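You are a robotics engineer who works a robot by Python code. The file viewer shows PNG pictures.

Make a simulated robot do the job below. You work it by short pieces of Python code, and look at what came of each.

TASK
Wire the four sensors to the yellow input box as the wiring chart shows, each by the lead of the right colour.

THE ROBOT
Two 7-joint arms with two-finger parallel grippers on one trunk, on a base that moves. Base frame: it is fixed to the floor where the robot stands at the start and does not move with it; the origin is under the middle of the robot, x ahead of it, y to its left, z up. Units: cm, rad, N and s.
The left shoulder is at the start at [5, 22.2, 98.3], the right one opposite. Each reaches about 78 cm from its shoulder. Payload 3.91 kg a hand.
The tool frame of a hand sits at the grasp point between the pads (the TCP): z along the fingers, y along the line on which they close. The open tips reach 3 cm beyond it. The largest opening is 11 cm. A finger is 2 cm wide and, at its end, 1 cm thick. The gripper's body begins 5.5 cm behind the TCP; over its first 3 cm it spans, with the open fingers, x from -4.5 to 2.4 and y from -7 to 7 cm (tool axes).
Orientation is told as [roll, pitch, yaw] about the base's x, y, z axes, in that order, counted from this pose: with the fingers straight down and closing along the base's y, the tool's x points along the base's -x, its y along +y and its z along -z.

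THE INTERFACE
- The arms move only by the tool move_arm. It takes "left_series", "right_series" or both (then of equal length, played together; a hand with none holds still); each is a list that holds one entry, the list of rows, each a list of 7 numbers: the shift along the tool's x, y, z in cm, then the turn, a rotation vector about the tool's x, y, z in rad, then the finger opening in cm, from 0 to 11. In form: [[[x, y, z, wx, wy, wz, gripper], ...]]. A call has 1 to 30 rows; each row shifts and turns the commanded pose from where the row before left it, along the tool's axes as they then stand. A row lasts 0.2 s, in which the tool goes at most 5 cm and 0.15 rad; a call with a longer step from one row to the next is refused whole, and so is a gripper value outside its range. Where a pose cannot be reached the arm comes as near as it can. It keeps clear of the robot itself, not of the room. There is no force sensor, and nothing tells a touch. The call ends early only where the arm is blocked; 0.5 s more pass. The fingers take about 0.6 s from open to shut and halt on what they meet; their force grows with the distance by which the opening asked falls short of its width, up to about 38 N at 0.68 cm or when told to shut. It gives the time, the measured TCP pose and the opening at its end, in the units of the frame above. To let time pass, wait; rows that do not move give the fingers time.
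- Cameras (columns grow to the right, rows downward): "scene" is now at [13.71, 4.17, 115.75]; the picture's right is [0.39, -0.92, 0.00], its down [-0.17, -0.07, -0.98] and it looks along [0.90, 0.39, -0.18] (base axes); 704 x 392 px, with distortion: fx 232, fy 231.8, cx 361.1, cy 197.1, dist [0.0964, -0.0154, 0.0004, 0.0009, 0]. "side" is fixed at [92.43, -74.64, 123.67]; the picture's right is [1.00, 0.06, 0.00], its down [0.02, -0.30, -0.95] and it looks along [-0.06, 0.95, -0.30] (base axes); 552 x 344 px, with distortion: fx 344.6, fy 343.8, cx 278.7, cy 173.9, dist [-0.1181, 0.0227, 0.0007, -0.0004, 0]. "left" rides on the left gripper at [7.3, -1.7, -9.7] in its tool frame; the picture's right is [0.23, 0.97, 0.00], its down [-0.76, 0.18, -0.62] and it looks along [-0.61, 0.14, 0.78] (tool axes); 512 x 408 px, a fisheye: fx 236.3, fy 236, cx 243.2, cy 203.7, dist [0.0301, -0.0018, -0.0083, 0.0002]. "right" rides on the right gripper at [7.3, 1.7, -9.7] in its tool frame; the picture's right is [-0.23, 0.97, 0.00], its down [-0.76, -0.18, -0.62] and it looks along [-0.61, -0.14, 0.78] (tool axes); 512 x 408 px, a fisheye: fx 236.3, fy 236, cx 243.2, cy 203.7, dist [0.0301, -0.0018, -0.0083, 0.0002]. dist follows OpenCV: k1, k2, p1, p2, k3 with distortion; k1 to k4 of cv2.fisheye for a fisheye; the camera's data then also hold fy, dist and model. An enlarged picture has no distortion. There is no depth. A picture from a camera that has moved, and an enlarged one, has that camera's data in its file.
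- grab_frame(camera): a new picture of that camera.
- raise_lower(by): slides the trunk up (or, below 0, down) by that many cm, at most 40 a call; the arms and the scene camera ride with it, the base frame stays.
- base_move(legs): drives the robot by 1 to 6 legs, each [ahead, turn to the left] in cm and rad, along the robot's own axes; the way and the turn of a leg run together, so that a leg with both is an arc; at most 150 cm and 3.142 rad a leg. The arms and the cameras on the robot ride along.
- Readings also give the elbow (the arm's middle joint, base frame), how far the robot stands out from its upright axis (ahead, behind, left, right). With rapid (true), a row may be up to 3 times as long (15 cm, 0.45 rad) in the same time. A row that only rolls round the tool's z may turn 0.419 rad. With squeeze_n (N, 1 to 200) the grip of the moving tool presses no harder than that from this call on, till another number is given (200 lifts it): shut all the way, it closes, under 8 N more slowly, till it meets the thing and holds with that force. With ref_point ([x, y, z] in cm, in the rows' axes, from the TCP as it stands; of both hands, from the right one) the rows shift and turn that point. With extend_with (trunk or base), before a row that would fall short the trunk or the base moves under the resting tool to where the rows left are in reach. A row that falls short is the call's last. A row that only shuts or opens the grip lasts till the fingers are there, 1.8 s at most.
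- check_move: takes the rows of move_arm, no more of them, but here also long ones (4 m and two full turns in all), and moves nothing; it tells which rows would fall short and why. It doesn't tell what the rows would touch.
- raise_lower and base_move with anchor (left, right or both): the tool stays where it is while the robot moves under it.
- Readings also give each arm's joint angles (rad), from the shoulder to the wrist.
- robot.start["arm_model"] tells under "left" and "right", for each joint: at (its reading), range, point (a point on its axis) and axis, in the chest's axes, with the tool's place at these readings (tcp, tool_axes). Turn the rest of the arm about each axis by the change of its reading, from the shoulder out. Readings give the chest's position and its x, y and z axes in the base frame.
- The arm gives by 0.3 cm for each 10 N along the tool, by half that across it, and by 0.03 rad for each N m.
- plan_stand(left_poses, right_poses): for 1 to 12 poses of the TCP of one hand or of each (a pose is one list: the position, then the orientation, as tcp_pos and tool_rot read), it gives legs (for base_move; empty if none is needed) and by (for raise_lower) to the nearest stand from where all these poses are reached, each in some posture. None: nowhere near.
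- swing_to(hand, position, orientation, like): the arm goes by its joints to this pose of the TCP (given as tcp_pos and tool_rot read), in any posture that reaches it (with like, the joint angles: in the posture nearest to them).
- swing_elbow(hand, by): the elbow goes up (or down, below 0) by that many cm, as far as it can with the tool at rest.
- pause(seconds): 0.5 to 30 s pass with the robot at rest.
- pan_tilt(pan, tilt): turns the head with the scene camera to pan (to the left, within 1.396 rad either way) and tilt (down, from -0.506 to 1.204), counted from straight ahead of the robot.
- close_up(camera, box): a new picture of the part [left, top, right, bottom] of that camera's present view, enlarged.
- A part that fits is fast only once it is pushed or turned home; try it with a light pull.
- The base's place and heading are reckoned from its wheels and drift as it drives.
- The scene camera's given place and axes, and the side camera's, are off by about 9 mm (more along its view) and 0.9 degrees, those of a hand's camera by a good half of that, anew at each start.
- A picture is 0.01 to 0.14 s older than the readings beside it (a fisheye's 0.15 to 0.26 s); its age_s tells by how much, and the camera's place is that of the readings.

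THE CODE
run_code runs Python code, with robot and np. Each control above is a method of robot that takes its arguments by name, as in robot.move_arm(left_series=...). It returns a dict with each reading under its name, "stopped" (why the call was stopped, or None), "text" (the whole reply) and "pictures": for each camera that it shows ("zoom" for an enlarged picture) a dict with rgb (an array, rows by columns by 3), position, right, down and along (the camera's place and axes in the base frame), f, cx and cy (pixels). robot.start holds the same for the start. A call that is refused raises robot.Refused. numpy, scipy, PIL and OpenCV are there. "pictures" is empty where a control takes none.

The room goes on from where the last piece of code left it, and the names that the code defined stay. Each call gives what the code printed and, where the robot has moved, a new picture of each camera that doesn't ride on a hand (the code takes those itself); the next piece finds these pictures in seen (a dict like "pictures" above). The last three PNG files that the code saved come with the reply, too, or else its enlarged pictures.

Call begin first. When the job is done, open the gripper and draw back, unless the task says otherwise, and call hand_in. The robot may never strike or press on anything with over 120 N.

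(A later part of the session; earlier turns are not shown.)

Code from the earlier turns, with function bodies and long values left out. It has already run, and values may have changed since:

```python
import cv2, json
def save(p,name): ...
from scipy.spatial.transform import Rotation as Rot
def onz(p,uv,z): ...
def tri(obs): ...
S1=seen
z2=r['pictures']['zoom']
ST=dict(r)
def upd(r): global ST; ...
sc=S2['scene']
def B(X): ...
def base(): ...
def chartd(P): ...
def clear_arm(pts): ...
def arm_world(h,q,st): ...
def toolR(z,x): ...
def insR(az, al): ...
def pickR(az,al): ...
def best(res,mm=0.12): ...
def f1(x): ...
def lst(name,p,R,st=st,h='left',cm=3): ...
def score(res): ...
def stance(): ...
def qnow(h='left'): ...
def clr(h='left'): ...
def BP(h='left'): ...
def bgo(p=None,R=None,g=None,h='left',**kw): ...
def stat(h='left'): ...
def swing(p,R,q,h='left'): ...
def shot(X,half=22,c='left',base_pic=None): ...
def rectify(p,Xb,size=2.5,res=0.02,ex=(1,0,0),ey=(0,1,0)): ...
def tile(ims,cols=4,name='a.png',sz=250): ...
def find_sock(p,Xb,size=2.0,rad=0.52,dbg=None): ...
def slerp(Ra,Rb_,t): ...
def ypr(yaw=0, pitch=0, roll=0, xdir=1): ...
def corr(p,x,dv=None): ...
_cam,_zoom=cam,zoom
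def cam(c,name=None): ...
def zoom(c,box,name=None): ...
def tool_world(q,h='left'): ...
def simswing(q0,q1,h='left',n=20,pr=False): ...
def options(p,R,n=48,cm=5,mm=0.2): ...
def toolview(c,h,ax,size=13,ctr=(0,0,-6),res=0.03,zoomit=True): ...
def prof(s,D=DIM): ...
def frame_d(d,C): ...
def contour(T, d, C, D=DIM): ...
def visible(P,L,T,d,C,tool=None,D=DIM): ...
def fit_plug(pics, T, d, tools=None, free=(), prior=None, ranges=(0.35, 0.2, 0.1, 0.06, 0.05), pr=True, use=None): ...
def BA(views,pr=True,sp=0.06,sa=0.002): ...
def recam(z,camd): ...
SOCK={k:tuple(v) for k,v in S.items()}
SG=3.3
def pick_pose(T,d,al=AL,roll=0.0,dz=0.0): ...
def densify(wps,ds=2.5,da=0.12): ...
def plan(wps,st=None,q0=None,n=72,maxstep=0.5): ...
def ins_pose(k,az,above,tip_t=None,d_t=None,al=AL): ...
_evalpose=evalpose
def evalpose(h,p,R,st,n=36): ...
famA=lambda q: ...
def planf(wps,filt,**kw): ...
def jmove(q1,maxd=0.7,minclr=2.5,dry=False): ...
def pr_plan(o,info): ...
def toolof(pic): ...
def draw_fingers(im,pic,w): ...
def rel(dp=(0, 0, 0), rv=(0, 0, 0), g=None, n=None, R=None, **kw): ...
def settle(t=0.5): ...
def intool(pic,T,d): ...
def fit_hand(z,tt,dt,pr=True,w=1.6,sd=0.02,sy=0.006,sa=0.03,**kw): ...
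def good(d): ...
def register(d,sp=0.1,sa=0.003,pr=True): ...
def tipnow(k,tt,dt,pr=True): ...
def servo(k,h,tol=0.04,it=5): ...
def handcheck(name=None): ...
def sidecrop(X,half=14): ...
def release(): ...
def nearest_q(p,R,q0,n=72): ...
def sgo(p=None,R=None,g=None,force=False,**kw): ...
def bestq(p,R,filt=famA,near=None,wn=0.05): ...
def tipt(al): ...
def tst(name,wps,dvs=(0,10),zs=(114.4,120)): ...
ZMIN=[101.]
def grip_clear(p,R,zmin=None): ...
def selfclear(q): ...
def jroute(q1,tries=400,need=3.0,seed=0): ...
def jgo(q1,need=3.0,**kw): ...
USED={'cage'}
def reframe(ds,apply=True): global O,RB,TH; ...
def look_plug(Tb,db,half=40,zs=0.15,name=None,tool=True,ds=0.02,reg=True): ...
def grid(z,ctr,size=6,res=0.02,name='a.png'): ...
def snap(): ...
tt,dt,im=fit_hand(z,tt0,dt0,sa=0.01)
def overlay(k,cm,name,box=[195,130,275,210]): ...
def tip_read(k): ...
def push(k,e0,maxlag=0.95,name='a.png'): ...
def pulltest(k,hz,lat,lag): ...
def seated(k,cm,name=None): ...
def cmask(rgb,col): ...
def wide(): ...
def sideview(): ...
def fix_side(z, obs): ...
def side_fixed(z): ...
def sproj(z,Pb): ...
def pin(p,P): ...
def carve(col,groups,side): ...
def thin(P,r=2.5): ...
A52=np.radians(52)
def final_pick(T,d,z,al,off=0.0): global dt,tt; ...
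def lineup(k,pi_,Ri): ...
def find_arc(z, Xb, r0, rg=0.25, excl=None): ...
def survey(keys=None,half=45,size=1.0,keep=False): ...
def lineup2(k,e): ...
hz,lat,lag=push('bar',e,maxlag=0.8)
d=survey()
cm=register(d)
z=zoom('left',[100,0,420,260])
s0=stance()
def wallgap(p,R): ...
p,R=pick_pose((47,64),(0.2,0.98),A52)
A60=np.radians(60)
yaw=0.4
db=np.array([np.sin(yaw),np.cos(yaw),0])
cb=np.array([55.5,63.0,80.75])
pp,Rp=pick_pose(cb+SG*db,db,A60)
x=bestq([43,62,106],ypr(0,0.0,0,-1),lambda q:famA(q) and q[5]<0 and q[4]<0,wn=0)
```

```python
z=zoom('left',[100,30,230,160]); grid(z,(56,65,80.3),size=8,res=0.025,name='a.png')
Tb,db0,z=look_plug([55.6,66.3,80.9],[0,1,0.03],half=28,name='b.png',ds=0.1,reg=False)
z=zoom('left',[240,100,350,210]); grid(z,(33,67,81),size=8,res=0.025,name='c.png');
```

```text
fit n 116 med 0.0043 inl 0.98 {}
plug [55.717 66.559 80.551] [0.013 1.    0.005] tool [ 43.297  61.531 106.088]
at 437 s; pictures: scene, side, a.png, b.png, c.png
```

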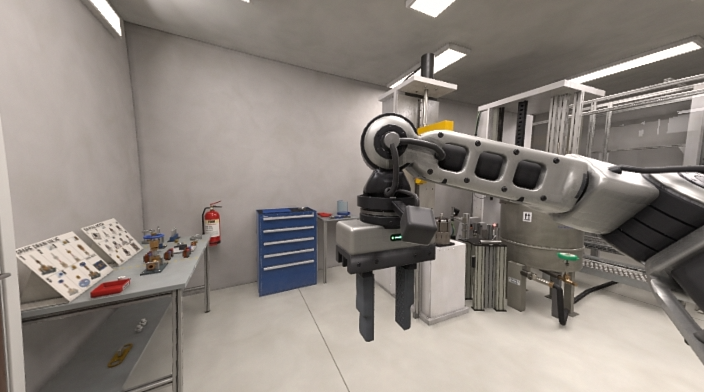

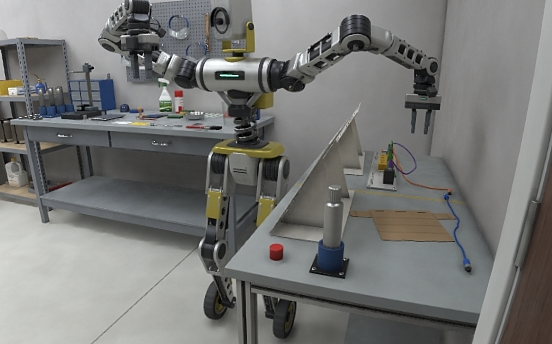

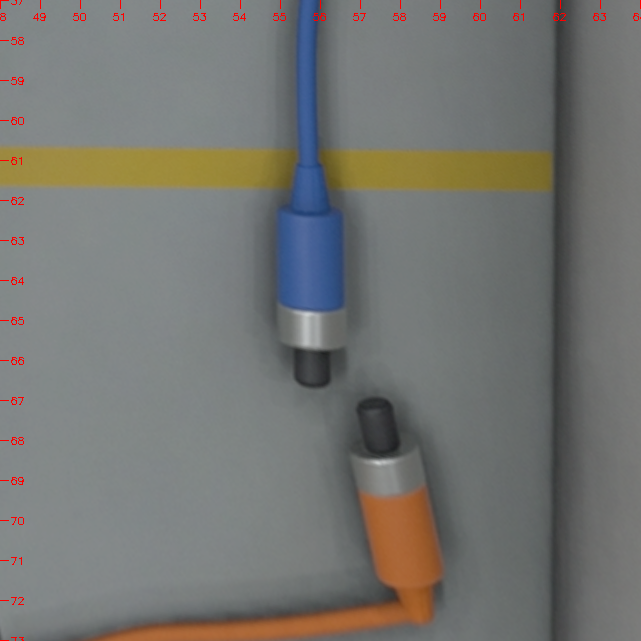

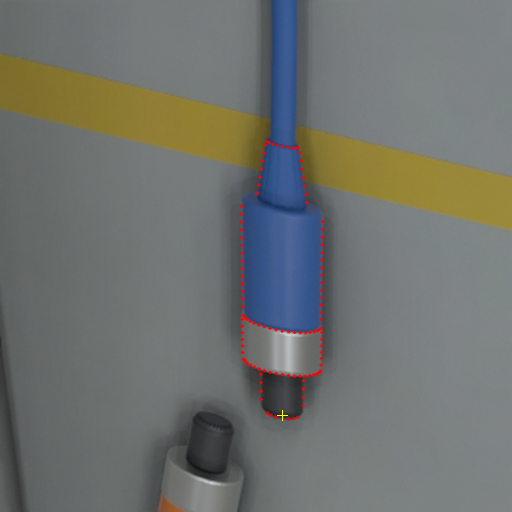

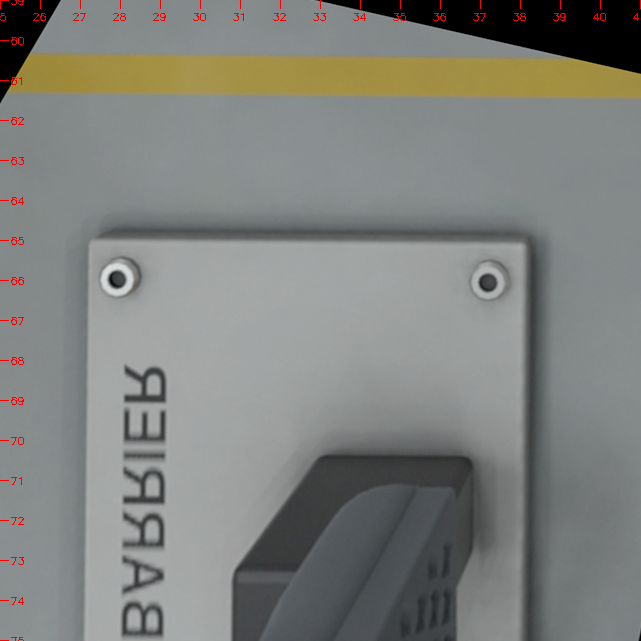

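```python
upd(robot.raise_lower(by=-3)); 
cb=Tb-SG*db0; cb[2]=80.75; cb[0]-=0.4; pp,Rp=pick_pose(cb+SG*db,db,A60); print(pp,wallgap(pp,Rp))
o,info=planf([(np.array([42,60,102.]),Rp),(pp+[-3,0,12],Rp),(pp+[-1,0,6],Rp),(pp,Rp)],lambda q:famA(q) and q[5]>0); pr_plan(o,info)
ZMIN[0]=94; jgo(o[0][2],tries=600); rel(g=4.0,n=1)
sgo(pp+[-3,0,12],Rp); stat(); sgo(pp+[-1,0,6],Rp); sgo(pp+[-0.3,0,3.5],Rp); stat()
Tb,db0,z=look_plug([55.7,66.55,80.7],[0.013,1,0],half=70,name='a.png',reg=False); cam('left','b.png'); zoom('side',[400,140,492,220],'c.png');
```

```text
[54.859 62.281 83.107] 2.134572464103684
(0.42, 'clr', 6.6, 'margin', 0.23)
   [ 42.  60. 102.] [ 0.79  2.33 -1.41  1.8  -1.55  1.39 -0.83] 15.6 0.23
   [52.5 62.3 93.1] [ 0.5   1.98 -1.59  1.22 -1.28  1.02 -1.12] 12.2 0.58
   [54.9 62.3 83.1] [ 0.53  1.64 -1.84  0.85 -1.07  0.88 -1.23] 6.6 0.73
p [ 41.858  60.035 101.717] z [ 0.193  0.463 -0.865] x [-0.336 -0.797 -0.502] q [ 0.737  2.328 -1.391  1.794 -1.522  1.361 -0.829] elbow [ 22.  71. 132.] clr 15.5 g 3.03 chest 117.77
p [51.863 62.111 95.187] z [ 0.202  0.457 -0.866] x [-0.335 -0.799 -0.499] q [ 0.799  2.049 -1.613  1.283 -1.504  1.197 -1.079] elbow [ 27.  67. 126.] clr 12.0 g 4.04 chest 117.77
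p [54.556 62.226 86.677] z [ 0.196  0.454 -0.869] x [-0.337 -0.801 -0.494] q [ 0.833  1.773 -1.902  0.96  -1.304  0.997 -1.176] elbow [ 29.  62. 120.] clr 8.0 g 4.04 chest 117.77
fit n 119 med 0.0067 inl 0.97 {}
plug [55.546 66.61  80.852] [0.009 1.    0.015] tool [54.587 62.348 86.808]
at 450 s; pictures: scene, side, a.png, b.png, c.png
```

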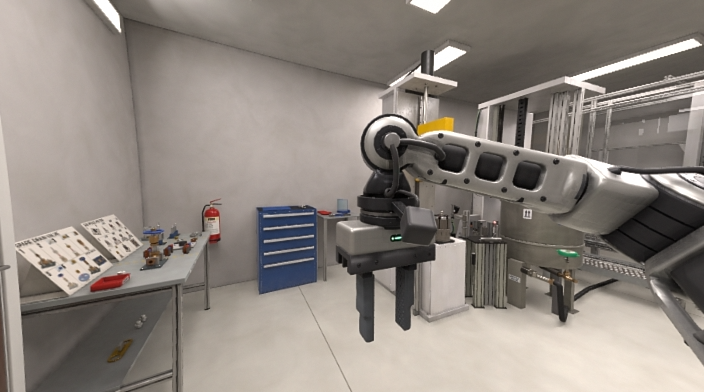

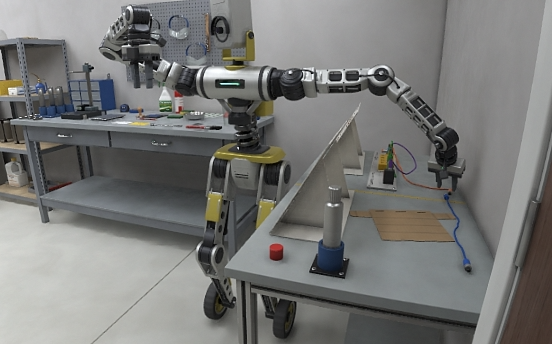

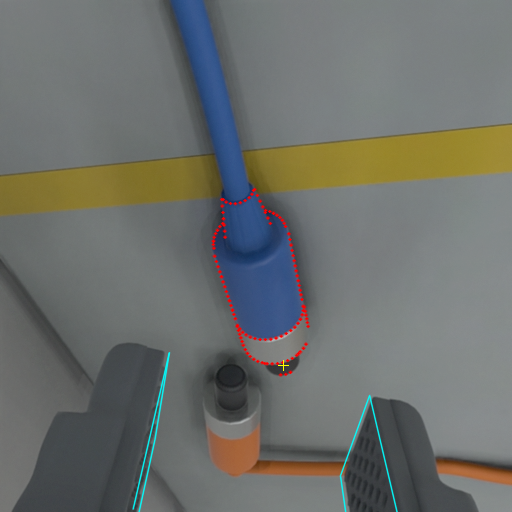

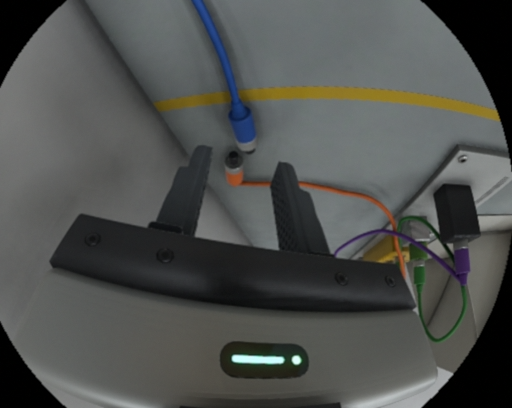

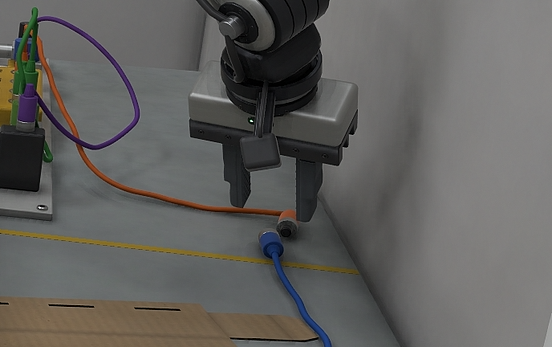

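```python
cb=Tb-SG*db0; cb[2]=80.8; cb[0]-=0.25; pp,Rp=pick_pose(cb+SG*db,db,A60,dz=0.08); dp=pp-B(toolof(z)[0]); print(dp)
rel(dp); settle(); stat(); ims=[]
def snap(): 
    z=zoom('left',[190,100,310,220]); ims.append(np.clip(255*(z['rgb']/255.)**0.6,0,255).astype(np.uint8)); print(BP()[0],ST['left_grip_width']); return z
snap()
for g in(2.8,2.2,1.8,0.0): rel(g=g,n=1); rel(n=2); settle(); snap()
rel([-1,0,1.0],n=3); settle(); snap()
tile(ims,3,sz=340)
```

```text
[ 0.266 -0.015 -3.622]
p [54.987 62.125 83.057] z [ 0.194  0.459 -0.867] x [-0.336 -0.799 -0.499] q [ 0.803  1.639 -2.051  0.822 -1.115  0.909 -1.237] elbow [ 29.  60. 117.] clr 6.0 g 4.05 chest 117.68
[54.987 62.125 83.057] 4.05
[54.987 62.125 83.057] 2.83
[54.943 62.134 83.057] 2.21
[54.918 62.148 83.057] 1.63
[55.004 62.099 83.057] 1.45
[53.813 62.254 83.907] 1.45
at 461 s; pictures: scene, side, a.png
```

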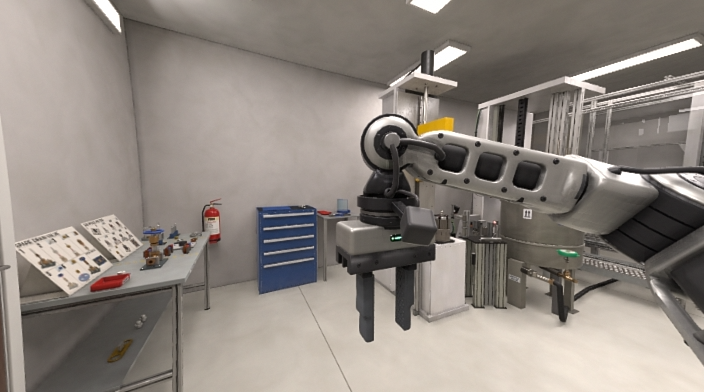

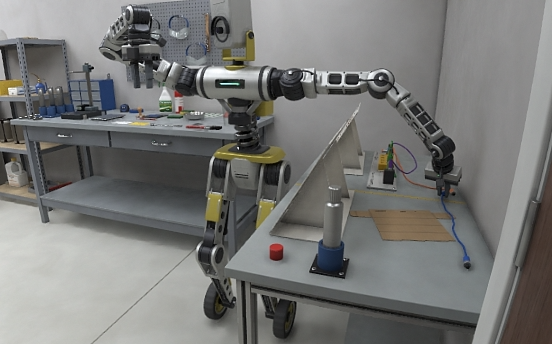

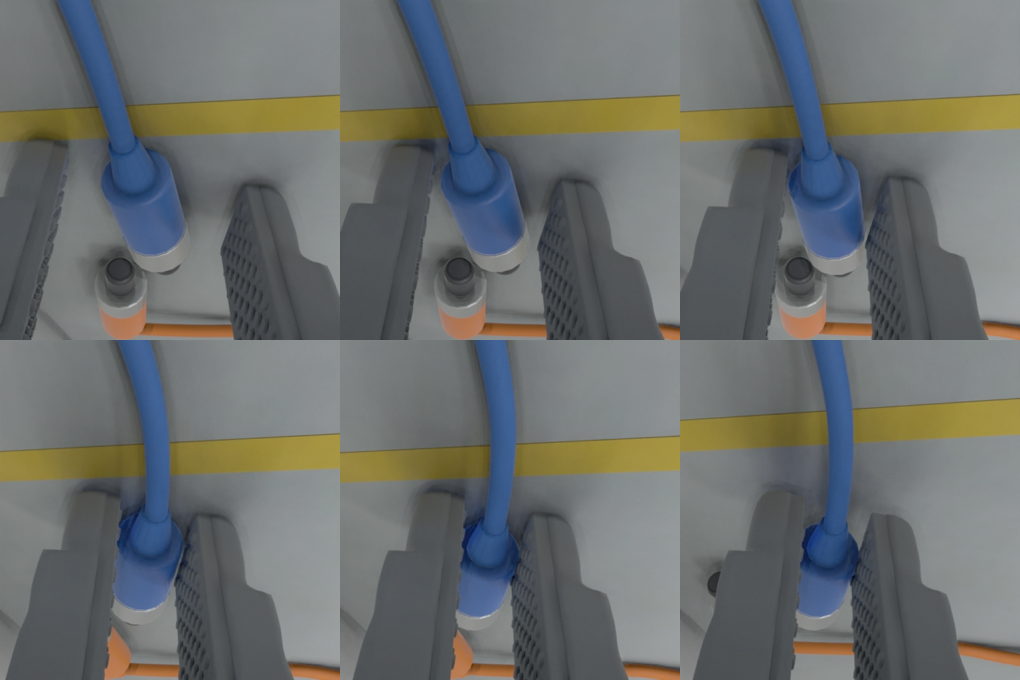

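```python
A50=np.radians(50)
d0=np.array([0.,1,0]); T0=np.array([48.5,66.5,80.75]); p1,R1=pick_pose(T0,d0,A60); p2,R2=pick_pose(T0,d0,A50)
o,info=planf([BP(),(p1+[0,0,1.5],R1),(p1,R1),(p2,R2),(p2+[0,0,10],R2)],famA,q0=qnow()); pr_plan(o,info)
sgo(p1+[0,0,1.5],R1); stat(); rel(p1+[0,0,0.1]-BP()[0]); settle(); ims=[]; snap()
rel(g=2.4,n=1); rel(n=2); settle(); snap(); rel(g=3.6,n=1); rel(n=2); settle(); snap(); tile(ims,3,sz=340); stat()
```

```text
(0.3, 'clr', 6.0, 'margin', 0.52)
   [53.8 62.3 83.9] [ 0.77  1.72 -1.95  0.97 -1.24  0.92 -1.15] 7.4 0.61
   [48.5 62.  83. ] [ 0.8   1.69 -1.94  1.02 -1.25  1.15 -0.73] 6.9 0.62
   [48.5 61.9 92.9] [ 0.86  1.9  -1.66  1.19 -1.51  1.49 -0.7 ] 9.7 0.52
p [48.34  62.114 84.617] z [ 0.001  0.504 -0.864] x [-0.001 -0.864 -0.504] q [ 0.859  1.782 -1.916  1.091 -1.264  1.138 -0.75 ] elbow [ 29.  63. 120.] clr 7.9 g 1.44 chest 117.64
[48.681 62.196 83.247] 1.44
[48.681 62.196 83.247] 2.43
[48.681 62.196 83.247] 3.6
p [48.681 62.196 83.247] z [ 0.001  0.506 -0.863] x [-0.002 -0.863 -0.506] q [ 0.852  1.735 -1.969  1.04  -1.211  1.1   -0.775] elbow [ 29.  61. 119.] clr 7.3 g 3.6 chest 117.64
at 467 s; pictures: scene, side, a.png
```

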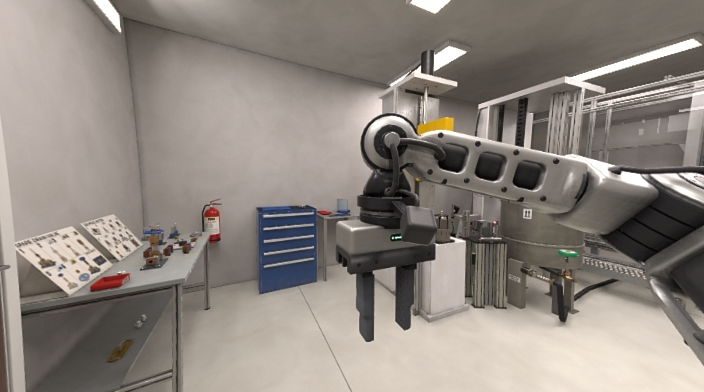

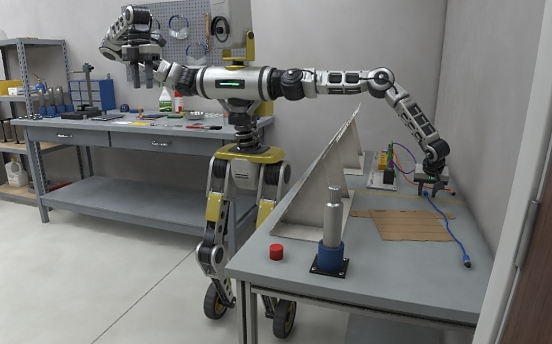

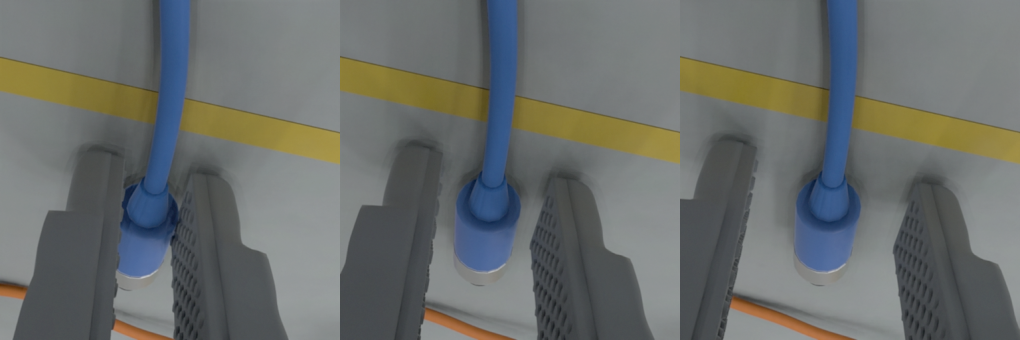

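```python
rel([0,0,2.5]); Tb,db0,z=look_plug([48.4,67.1,80.75],[-0.1,1,0],half=70,name='c.png',reg=False,ds=0.05)
pp,Rp=pick_pose(Tb,db0,A50); sgo(pp+[0,0,2.8],Rp); stat()
Tb,db0,z=look_plug(Tb,db0,half=70,reg=False,ds=0.05)
final_pick(Tb,db0,z,A50)
```

```text
fit n 104 med 0.0061 inl 0.94 {}
plug [48.225 67.364 80.329] [-0.138  0.981 -0.133] tool [48.666 62.162 85.754]
p [48.938 62.856 85.767] z [-0.087  0.635 -0.767] x [ 0.106 -0.76  -0.641] q [ 0.806  1.663 -1.902  0.888 -1.227  1.337 -0.716] elbow [ 29.  60. 118.] clr 6.4 g 3.6 chest 117.64
fit n 104 med 0.0097 inl 0.95 {}
plug [48.05  67.846 80.313] [-0.149  0.983 -0.111] tool [48.921 62.895 85.844]
dp [-0.184  0.408 -3.343]
fit n 115 med 0.0035 inl 0.98 {}
plug [48.243 68.109 80.883] [-0.12   0.993  0.01 ] tool [48.895 63.249 83.349]
dp [-0.103  0.298 -0.313]
fit n 117 med 0.003 inl 0.96 {}
plug [48.27  68.023 80.73 ] [-0.122  0.993  0.01 ] tool [48.847 63.51  82.897]
p [48.608 63.543 82.997] z [-0.086  0.634 -0.769] x [ 0.103 -0.762 -0.64 ] q [ 0.742  1.583 -1.99   0.822 -1.096  1.248 -0.747] elbow [ 29.  58. 116.] clr 5.2 g 3.6 chest 117.64
before [-2.105 -0.034  4.579] [-0.774 -0.013  0.633]
fit n 67 med 0.0073 inl 0.97 {}
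tip [-2.084 -0.015  4.592] dir [-0.773 -0.003  0.635] alpha 50.6 centre [ 0.466 -0.004  2.497]
fit n 68 med 0.0072 inl 0.96 {}
tip [-2.088 -0.005  4.595] dir [-0.773 -0.002  0.635] alpha 50.6 centre [0.462 0.001 2.501]
p [48.732 63.504 84.837] z [-0.087  0.634 -0.769] x [ 0.104 -0.762 -0.64 ] q [ 0.771  1.651 -1.927  0.888 -1.185  1.295 -0.721] elbow [ 29.  60. 118.] clr 6.2 g 1.44 chest 117.64
at 477 s; pictures: scene, side, c.png, a.png, b.png
```

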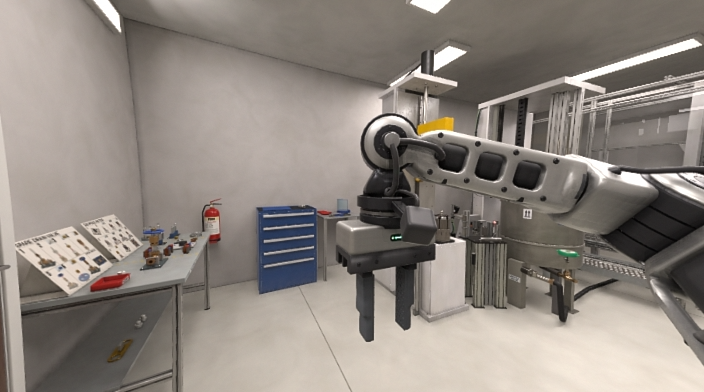

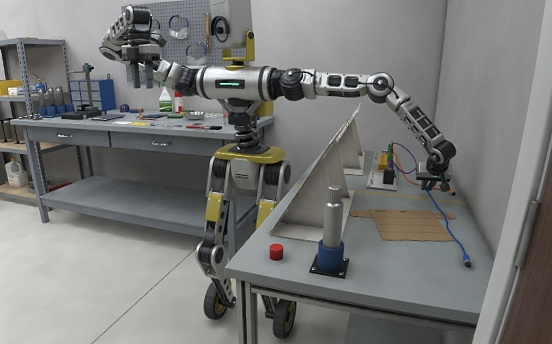

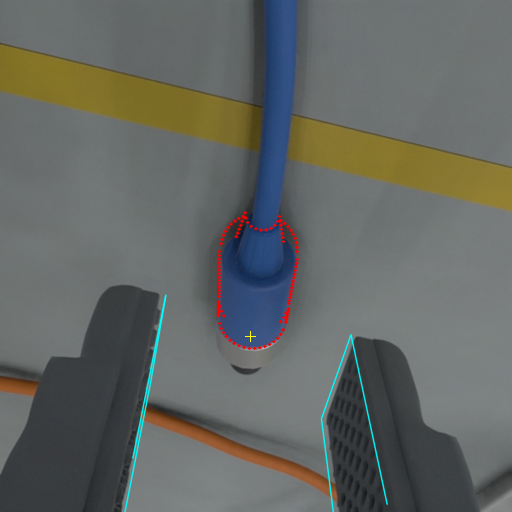

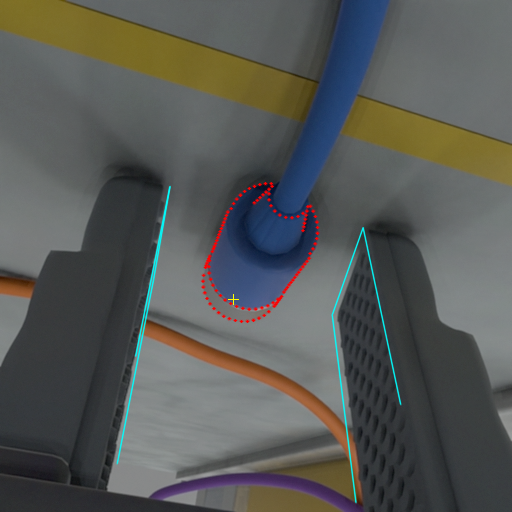

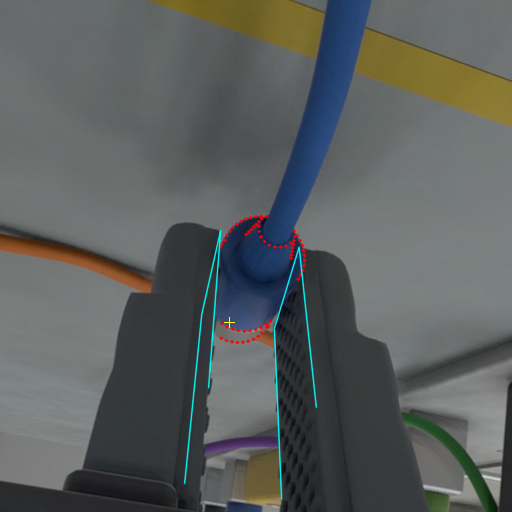

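```python
sgo([50,63,92]); sgo([51,66,100],pickR(np.pi/2,A50)); stat()
for (bu,bv) in((-21.9,100),(-24,108)):
  for k in('X1','lev','prox'):
    for az in(-np.pi/2-0.1,-np.pi/2-0.6,-np.pi+0.3,-np.pi-0.4):
        p,R=ins_pose(k,az,-1.1,tt,al=A50); out=[]
        for zc in(110,115,120):
            out.append(max([score(_evalpose('left',p+[0,0,h_],R,(bu,bv,-1.594,zc),60)) for h_ in(0,)]))
        print(bv,k,round(az,1),out)
```

```text
p [ 50.931  65.837 100.117] z [-0.001  0.645 -0.764] x [-0.002 -0.764 -0.645] q [ 0.855  2.009 -1.56   1.107 -1.555  1.583 -0.887] elbow [ 27.  66. 125.] clr 11.5 g 1.44 chest 117.92
100 X1 -1.7 [0.12, 0.19, 0.14]
100 X1 -2.2 [0.21, 0.18, 0.23]
100 X1 -2.8 [0.13, 0.27, 0.24]
100 X1 -3.5 [0.26, 0.36, 0.21]
100 lev -1.7 [0.02, -9, 0.06]
100 lev -2.2 [0.13, 0.13, 0.1]
100 lev -2.8 [0.09, 0.13, 0.12]
100 lev -3.5 [0.32, 0.48, 0.43]
100 prox -1.7 [-9, -9, -9]
100 prox -2.2 [-9, -9, -9]
100 prox -2.8 [-9, -9, -9]
100 prox -3.5 [0.21, 0.21, 0.4]
108 X1 -1.7 [0.47, 0.48, 0.53]
108 X1 -2.2 [0.43, 0.45, 0.4]
108 X1 -2.8 [0.15, 0.27, 0.07]
108 X1 -3.5 [0.17, 0.26, 0.25]
108 lev -1.7 [0.15, 0.13, 0.07]
108 lev -2.2 [0.25, 0.22, 0.19]
108 lev -2.8 [0.11, 0.18, 0.16]
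108 lev -3.5 [0.27, 0.35, 0.24]
108 prox -1.7 [0.0, -9, 0.03]
108 prox -2.2 [0.1, 0.14, 0.08]
108 prox -2.8 [-0.13, -9, -9]
108 prox -3.5 [0.25, 0.39, 0.12]
at 480 s; pictures: scene, side
```

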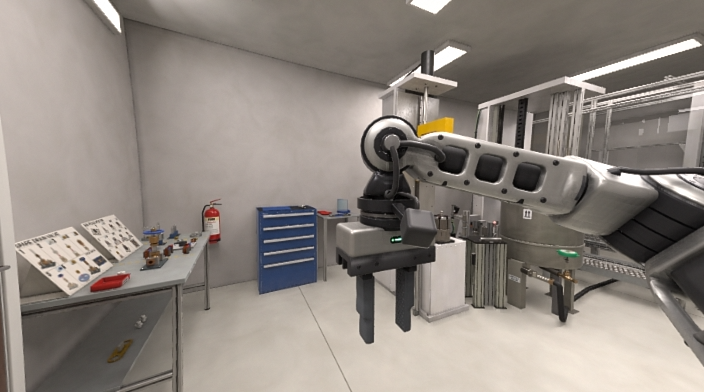

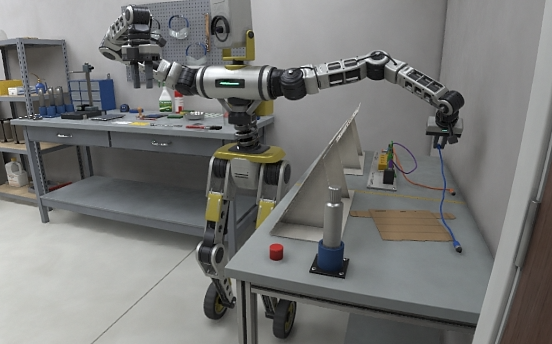

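```python
O0=np.array([75.4,-7.7,0]); RB0=Rot.from_euler('z',-0.263).as_matrix(); B0=lambda X:(np.array(X)-O0)@RB0
print('feet',B0(onz(sc,[(227,361),(476,367)],0)),'corners',B0(onz(sc,[(102,266),(586,275)],80)))
print('tri far foot',B0(tri([(sc,(227,361)),(S1['scene'],(262,284))])[0]),'near',B0(tri([(sc,(476,367)),(S1['scene'],(418,391))])[0]))
print('leg top',B0(onz(sc,[(144,273),(548,281)],77)))
upd(robot.base_move(legs=[[-20,0]])); print(base()); save(sideview(),'a.png')
upd(robot.base_move(legs=[[-17,0]])); print(base()); stat(); save(sideview(),'b.png'); zoom('side',[200,110,330,240],'c.png');
```

```text
feet [[  0.382 121.644   0.   ]
 [  0.473   3.755   0.   ]] corners [[ -0.866 124.455  80.   ]
 [ -0.977   1.067  80.   ]]
tri far foot [  2.527 123.187  -4.04 ] near [ 1.457  2.954 -1.192]
leg top [[ -1.163 115.893  77.   ]
 [ -1.357   8.573  77.   ]]
[-22.209  84.73   -1.595]
[-21.77  101.658  -1.59 ]
p [ 51.822 103.021 100.107] z [-0.001  0.646 -0.764] x [ 0.    -0.764 -0.646] q [ 0.855  2.009 -1.56   1.107 -1.555  1.583 -0.887] elbow [ 28. 104. 125.] clr 11.1 g 1.44 chest 117.99
at 485 s; pictures: scene, side, a.png, b.png, c.png
```

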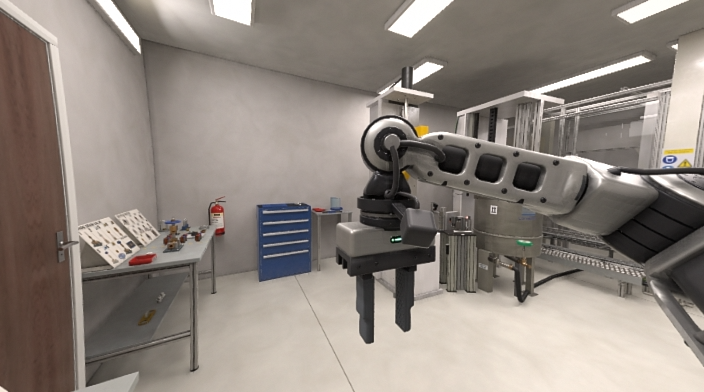

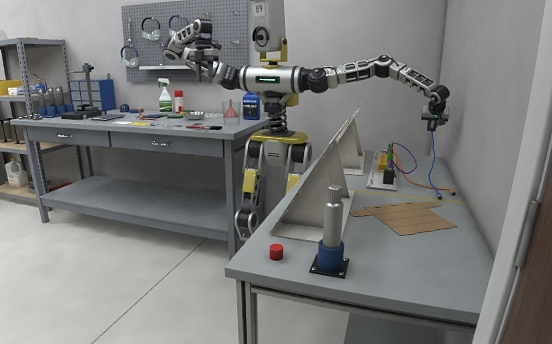

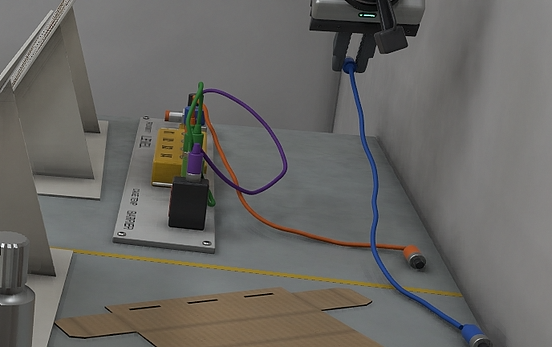

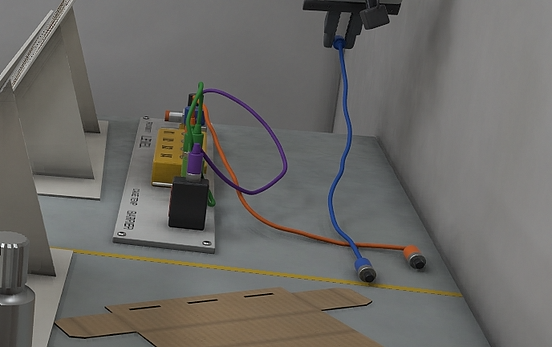

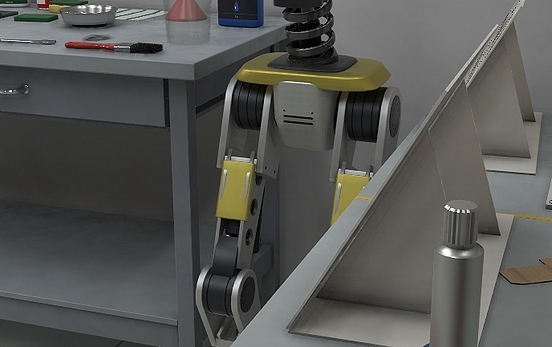

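```python
def siderect(z,ctr=(40,40,80.1),size=25,res=0.08):
    n=int(round(2*size/res))+1; g=np.linspace(-size,size,n); U,V=np.meshgrid(g,g)
    Pb=np.array(ctr)+U.reshape(-1,1)*[1,0,0]+V.reshape(-1,1)*[0,1,0]
    uv=sproj(z,Pb).reshape(n,n,2).astype(np.float32); im=cv2.remap(z['rgb'],uv[...,0],uv[...,1],cv2.INTER_CUBIC)
    for t in range(0,140,5):
        i=int(round((t-ctr[0]+size)/res)); j=int(round((t-ctr[1]+size)/res))
        if 0<=i<n: cv2.line(im,(i,0),(i,8),(255,0,0),1); cv2.putText(im,str(t),(i-8,20),0,0.35,(255,0,0))
        if 0<=j<n: cv2.line(im,(0,j),(8,j),(255,0,0),1); cv2.putText(im,str(t),(10,j+4),0,0.35,(255,0,0))
    return im
zn=_zoom('side',[215,85,505,325])
save(np.hstack([siderect(z2),siderect(zn)]),'a.png')
```

```text
at 485 s; pictures: a.png
```

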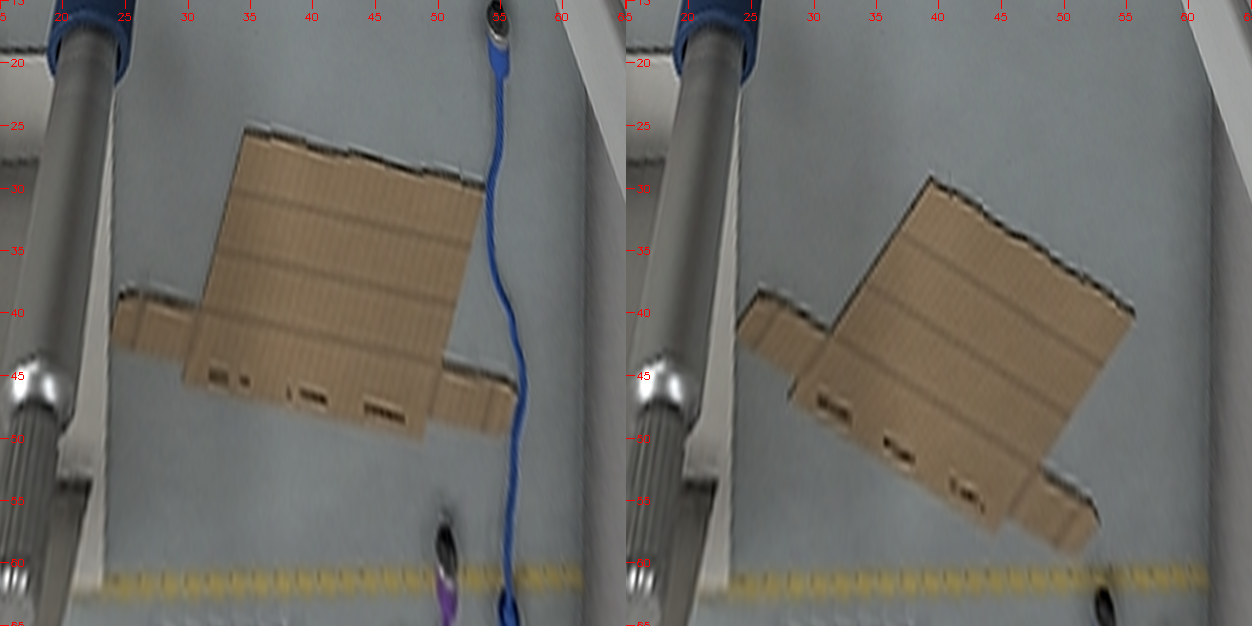

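```python
sgo([50,112,101]); sgo([46,119,101]); stat(); save(sideview(),'a.png')
al=np.arctan2(-dt[0],dt[2])
for az in(-1.75,-2.0,-2.2):
    pi_,Ri=ins_pose('X1',az,-1.1,tt,al=al)
    for zc in(113,115.5,118):
        s0=stance(); o2,info=planf([(pi_+[1,1,7],Ri),(pi_+[0,0,4],Ri),(pi_,Ri)],lambda q:famA(q),st=(*s0[:3],zc)); print(az,zc,info,o2 and o2[-1][2].round(2))
```

```text
p [ 45.897 118.854 100.937] z [-0.001  0.644 -0.765] x [ 0.    -0.765 -0.644] q [ 0.929  2.416 -1.866  1.429 -1.571  1.325 -0.965] elbow [ 22. 113. 130.] clr 14.6 g 1.44 chest 118.0
-1.75 113 (0.74, 'clr', 5.1, 'margin', 0.16) [-0.04  1.8  -2.35  1.56 -1.83 -1.73  0.06]
-1.75 115.5 (0.62, 'clr', 6.0, 'margin', 0.18) [-0.09  1.71 -2.31  1.51 -1.77 -1.74  0.04]
-1.75 118 (0.61, 'clr', 7.0, 'margin', 0.18) [-0.25  1.63 -2.16  1.46 -1.7  -1.74  0.04]
-2.0 113 (0.65, 'clr', 8.4, 'margin', 0.16) [ 1.02  2.34 -2.4   1.4   0.24  1.29 -2.59]
-2.0 115.5 (0.59, 'clr', 5.6, 'margin', 0.15) [-0.12  1.69 -2.26  1.36 -1.92 -1.76 -0.  ]
-2.0 118 (0.67, 'clr', 6.6, 'margin', 0.14) [-0.33  1.61 -2.07  1.3  -1.86 -1.76 -0.01]
-2.2 113 (0.41, 'clr', 7.2, 'margin', 0.21) [ 1.1   2.31 -2.35  1.29  0.04  1.4  -2.57]
-2.2 115.5 (0.52, 'clr', 7.7, 'margin', 0.18) [ 1.27  2.33 -2.38  1.24 -0.09  1.38 -2.51]
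-2.2 118 (0.64, 'clr', 7.9, 'margin', 0.16) [ 1.43  2.35 -2.41  1.19 -0.22  1.38 -2.46]
at 489 s; pictures: scene, side, a.png
```

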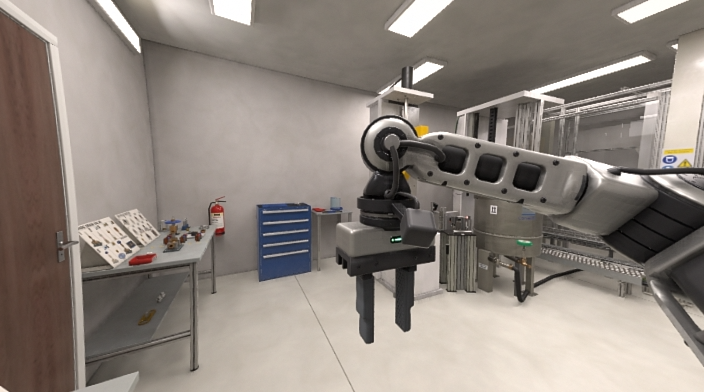

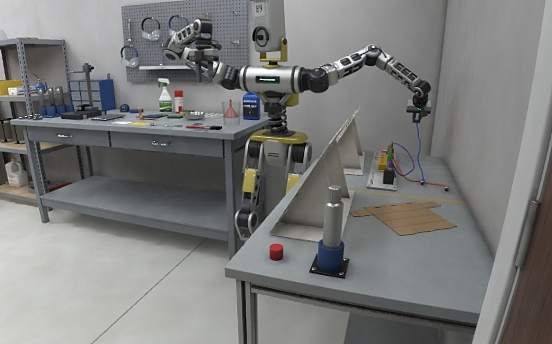

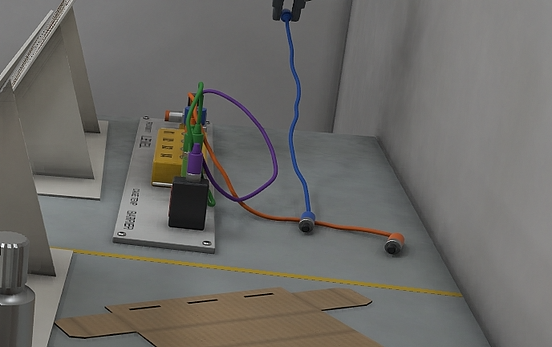

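```python
upd(robot.base_move(legs=[[-2,0]])); print(base())
sgo([41,117,99]); stat()
pi_,Ri=ins_pose('X1',-1.75,-1.1,tt,al=al)
o2,info=planf([(pi_+[2,1,8],Ri),(pi_+[0,0,5],Ri),(pi_,Ri)],lambda q:famA(q) and q[5]<0); pr_plan(o2,info)
ZMIN[0]=88; c_=jmove(o2[0][2],dry=True)
if c_>2.5:
    jmove((qnow()+o2[0][2])/2); save(sideview(),'a.png'); jmove(o2[0][2]); settle(); save(sideview(),'b.png'); cam('left','c.png'); handcheck()
```

```text
[-22.089 103.343  -1.589]
p [ 41.149 116.911  98.997] z [-0.001  0.646 -0.764] x [ 0.    -0.764 -0.646] q [ 0.867  2.457 -1.836  1.709 -1.597  1.318 -0.731] elbow [ 21. 115. 131.] clr 15.5 g 1.44 chest 117.95
(0.36, 'clr', 7.5, 'margin', 0.22)
   [ 36.5 104.3  95.8] [-0.02  1.89 -2.34  1.51 -1.88 -1.73  0.17] 11.4 0.22
   [ 34.5 103.3  92.8] [-0.11  1.83 -2.23  1.58 -1.84 -1.68  0.08] 9.7 0.32
   [ 34.5 103.3  87.8] [-0.41  1.67 -1.96  1.49 -1.71 -1.7   0.06] 7.5 0.31
0.0 tcp [ 41. 117.  99.] elb [ 21. 115. 132.] wr [ 41. 105. 114.] 11.1
0.08 tcp [ 44. 116.  97.] elb [ 22. 113. 132.] wr [ 41. 105. 112.] 9.0
0.15 tcp [ 46. 115.  96.] elb [ 22. 111. 132.] wr [ 41. 105. 111.] 7.1
0.23 tcp [ 48. 113.  94.] elb [ 23. 110. 132.] wr [ 41. 106. 110.] 5.5
0.31 tcp [ 49. 112.  93.] elb [ 24. 108. 132.] wr [ 41. 107. 109.] 4.2
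0.38 tcp [ 50. 110.  92.] elb [ 25. 107. 132.] wr [ 41. 107. 108.] 3.1
0.46 tcp [ 50. 109.  91.] elb [ 25. 105. 132.] wr [ 41. 109. 108.] 2.3
0.54 tcp [ 49. 107.  90.] elb [ 26. 104. 131.] wr [ 41. 110. 107.] 1.8
0.62 tcp [ 48. 106.  90.] elb [ 27. 103. 131.] wr [ 40. 111. 107.] 1.4
0.69 tcp [ 46. 105.  90.] elb [ 27. 102. 130.] wr [ 40. 113. 106.] 1.4
0.77 tcp [ 44. 104.  91.] elb [ 28. 101. 129.] wr [ 40. 114. 106.] 2.1
0.85 tcp [ 41. 104.  92.] elb [ 28. 100. 128.] wr [ 40. 116. 107.] 3.3
0.92 tcp [ 39. 104.  93.] elb [ 28.  99. 127.] wr [ 39. 117. 107.] 5.4
1.0 tcp [ 37. 104.  96.] elb [ 29.  99. 126.] wr [ 39. 119. 108.] 8.1
at 492 s; pictures: scene, side
```

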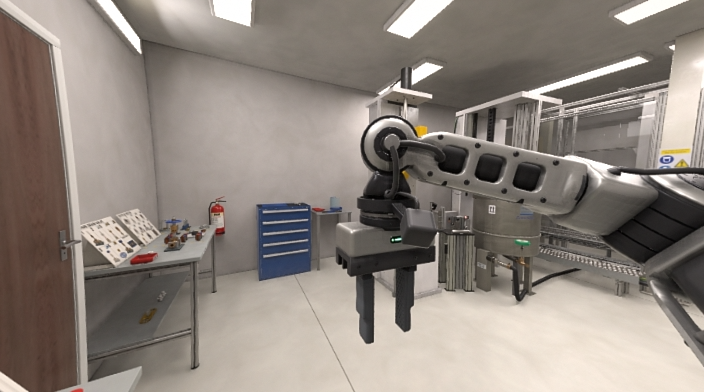

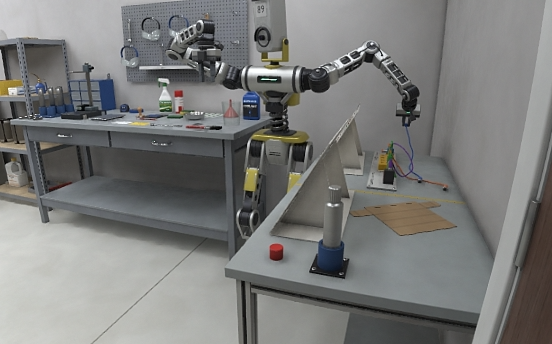

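```python
upd(robot.raise_lower(by=4))
jmove((qnow()+o2[0][2])/2); save(sideview(),'a.png'); jmove(o2[0][2]); settle(); 
upd(robot.raise_lower(by=-4)); stat(); save(sideview(),'b.png'); cam('left','c.png'); handcheck()
d1=survey(size=1.6); print({k:(v[4]-SOCK[k]).round(2) for k,v in good(d1).items()})
```

```text
p [ 49.763 107.779  94.707] z [ 0.48  -0.069 -0.875] x [-0.227 -0.973 -0.048] q [ 0.463  2.197 -2.087  1.628 -1.737 -0.175 -0.312] elbow [ 26. 106. 136.] clr 16.0 g 1.44 chest 121.74
p [ 36.488 104.273  99.677] z [-0.137 -0.762 -0.633] x [-0.108 -0.623  0.775] q [-0.037  1.885 -2.327  1.525 -1.878 -1.733  0.159] elbow [ 29.  99. 130.] clr 12.5 g 1.44 chest 122.05
p [ 36.544 104.412  95.717] z [-0.136 -0.761 -0.634] x [-0.111 -0.624  0.773] q [-0.044  1.883 -2.323  1.525 -1.873 -1.735  0.157] elbow [ 29.  99. 126.] clr 11.6 g 1.44 chest 118.15
fit n 67 med 0.0072 inl 0.9 {}
tip [-2.1    0.006  4.57 ] dir [-0.776  0.002  0.631] alpha 50.9 centre [ 0.461 -0.001  2.488]
{'X3': array([ 0.23, -0.05,  0.  ]), 'X1': array([0.21, 0.01, 0.  ])}
at 504 s; pictures: scene, side, a.png, b.png, c.png
```

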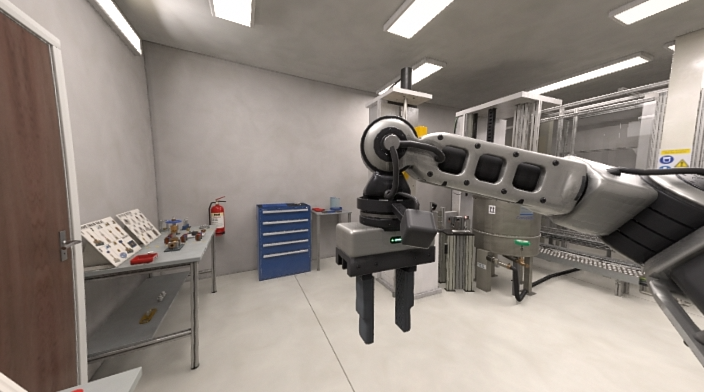

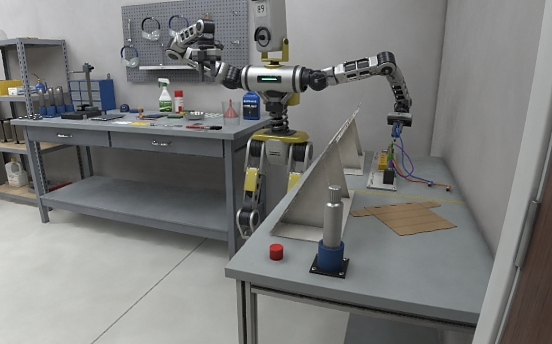

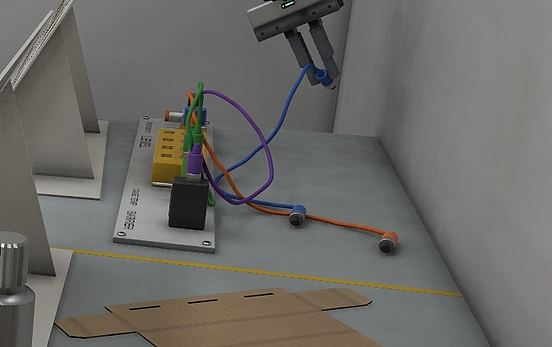

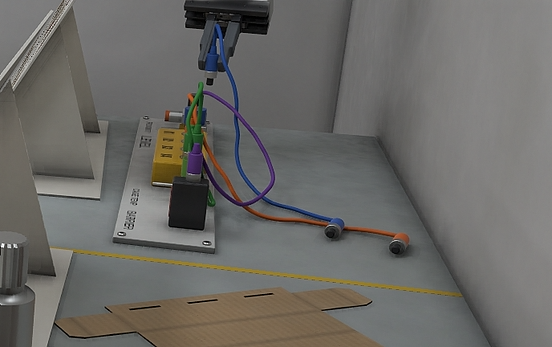

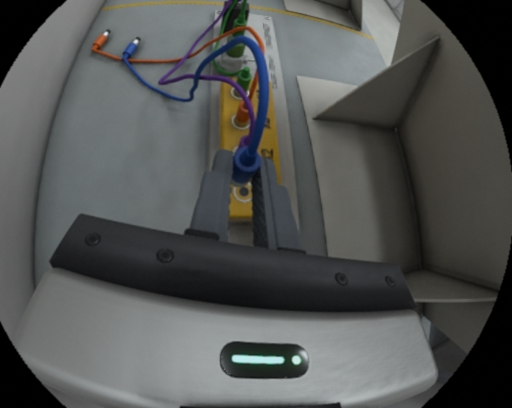

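```python
reframe([d1]); pi_,Ri=ins_pose('X1',-1.75,-1.1,tt,al=al)
e=lineup('X1',pi_,Ri)
```

```text
reframe [ 0.222 -0.011  0.012  0.001] n 2 rms 0.15862557313298314
p [ 34.397 103.322  92.695] z [-0.138 -0.76  -0.635] x [-0.113 -0.625  0.773] q [-0.035  1.857 -2.271  1.593 -1.866 -1.651  0.087] elbow [ 29.  99. 125.] clr 9.4 g 1.44 chest 118.15
reg ['X3', 'X1'] [-0.06 -0.02  0.02] [-0.   0.5  1.9] rms 0.19
tip-socket [-0.103 -0.184  3.949] dir [-0.     0.001 -1.   ]
reg ['X3', 'X1'] [-0.    0.04  0.01] [-0.1  0.1 -0.7] rms 0.06
tip-socket [ 0.612 -1.108  1.849] dir [-0.    -0.002 -1.   ]
{'X4': array([0, 0, 1]), 'X3': array([0.35 , 0.5  , 0.007]), 'X2': array([0, 0, 1]), 'X1': array([0.627, 0.496, 0.004]), 'lev': array([0, 0, 1])}
reg ['X3', 'X2', 'X1'] [-0.09  0.03 -0.03] [-0.3  0.5  0.1] rms 0.56
tip-socket [-0.021  0.041  0.448] dir [ 0. -0. -1.]
fit n 65 med 0.0065 inl 1.0 {}
tip [-2.121 -0.003  4.557] dir [-0.783 -0.     0.622] alpha 51.5 centre [ 0.463 -0.001  2.504]
at 508 s; pictures: scene, side, a.png, b.png, c.png
```

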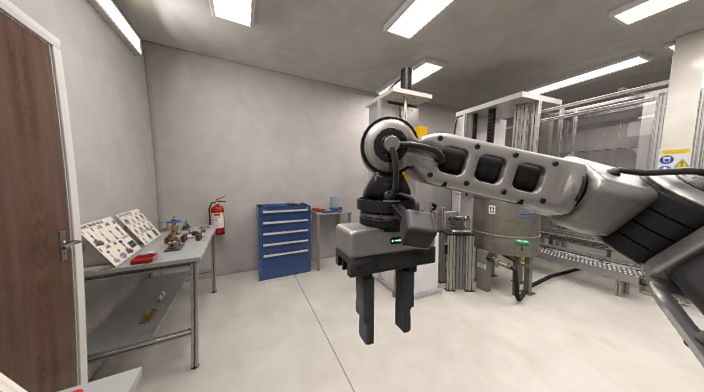

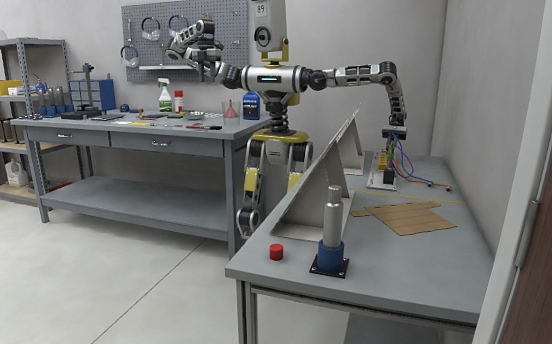

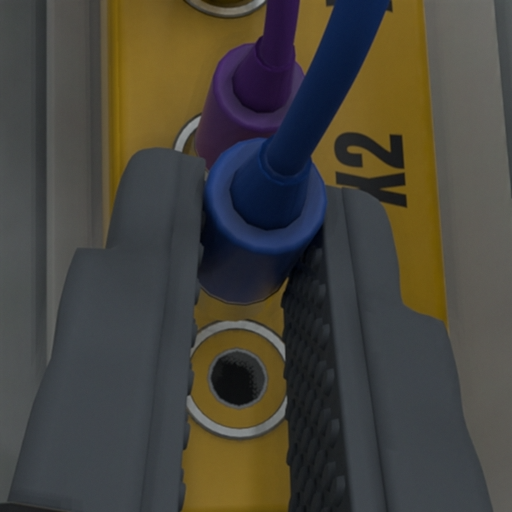

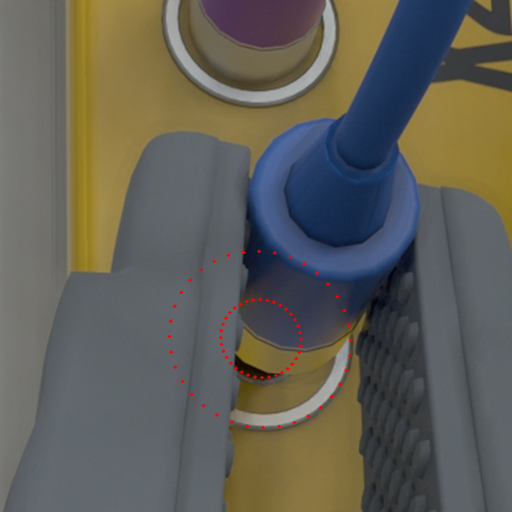

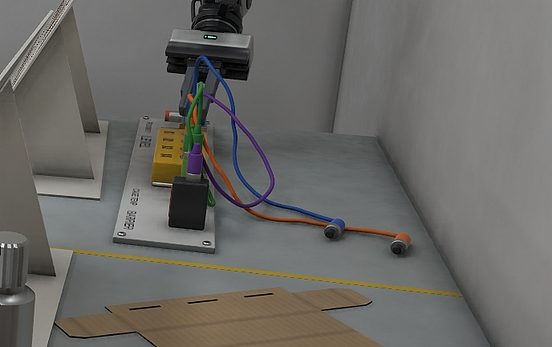

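```python
stat()
print(e,tt,dt)
hz,lat,lag=push('X1',e,maxlag=0.8)
print(hz,lat,lag)
pulltest('X1',hz,lat,lag)
```

```text
p [ 34.386 103.516  89.245] z [-0.137 -0.76  -0.635] x [-0.112 -0.625  0.773] q [-0.021  1.745 -2.286  1.529 -1.798 -1.646  0.068] elbow [ 30.  99. 122.] clr 8.7 g 1.44 chest 118.14
[-0.021  0.041  0.448] [-2.088 -0.005  4.595] [-0.773 -0.002  0.635]
cmd -0.35 depth -0.22 lag 0.13 [ 0.    0.02 -0.28] [ 0.03 -0.16 -0.12] slip [-0.02  0.01 -0.02] ['X3', 'X2', 'X1']
cmd -0.70 depth -0.42 lag 0.28 [ 0.01  0.03 -0.46] [ 0.09 -0.04 -0.34] slip [-0.02  0.01 -0.03] ['X3', 'X2', 'X1']
cmd -1.05 depth -0.61 lag 0.44 [ 0.02  0.04 -0.64] [ 0.12 -0.03 -0.54] slip [-0.02  0.01 -0.02] ['X2']
cmd -1.30 depth -0.92 lag 0.38 [ 0.04  0.07 -0.92] [ 0.06 -0.12 -0.91] slip [-0.14  0.04 -0.17] ['X3', 'X2']
cmd -1.55 depth -1.08 lag 0.47 [ 0.04  0.07 -1.06] [ 0.04 -0.11 -1.13] slip [-0.12  0.04 -0.14] ['X2']
cmd -1.80 depth -1.07 lag 0.73 [ 0.03  0.07 -1.05] [ 0.03 -0.11 -1.13] slip [-0.12  0.05 -0.14] ['X3', 'X2']
home
[-0.178 -0.984 -0.   ] 0.1879903603123477 0.7258104851236764
neutral [ 0.04  0.09 -1.02] pulled [ 0.03  0.07 -1.03] tcp rise 0.1
at 519 s; pictures: scene, side, a.png
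```

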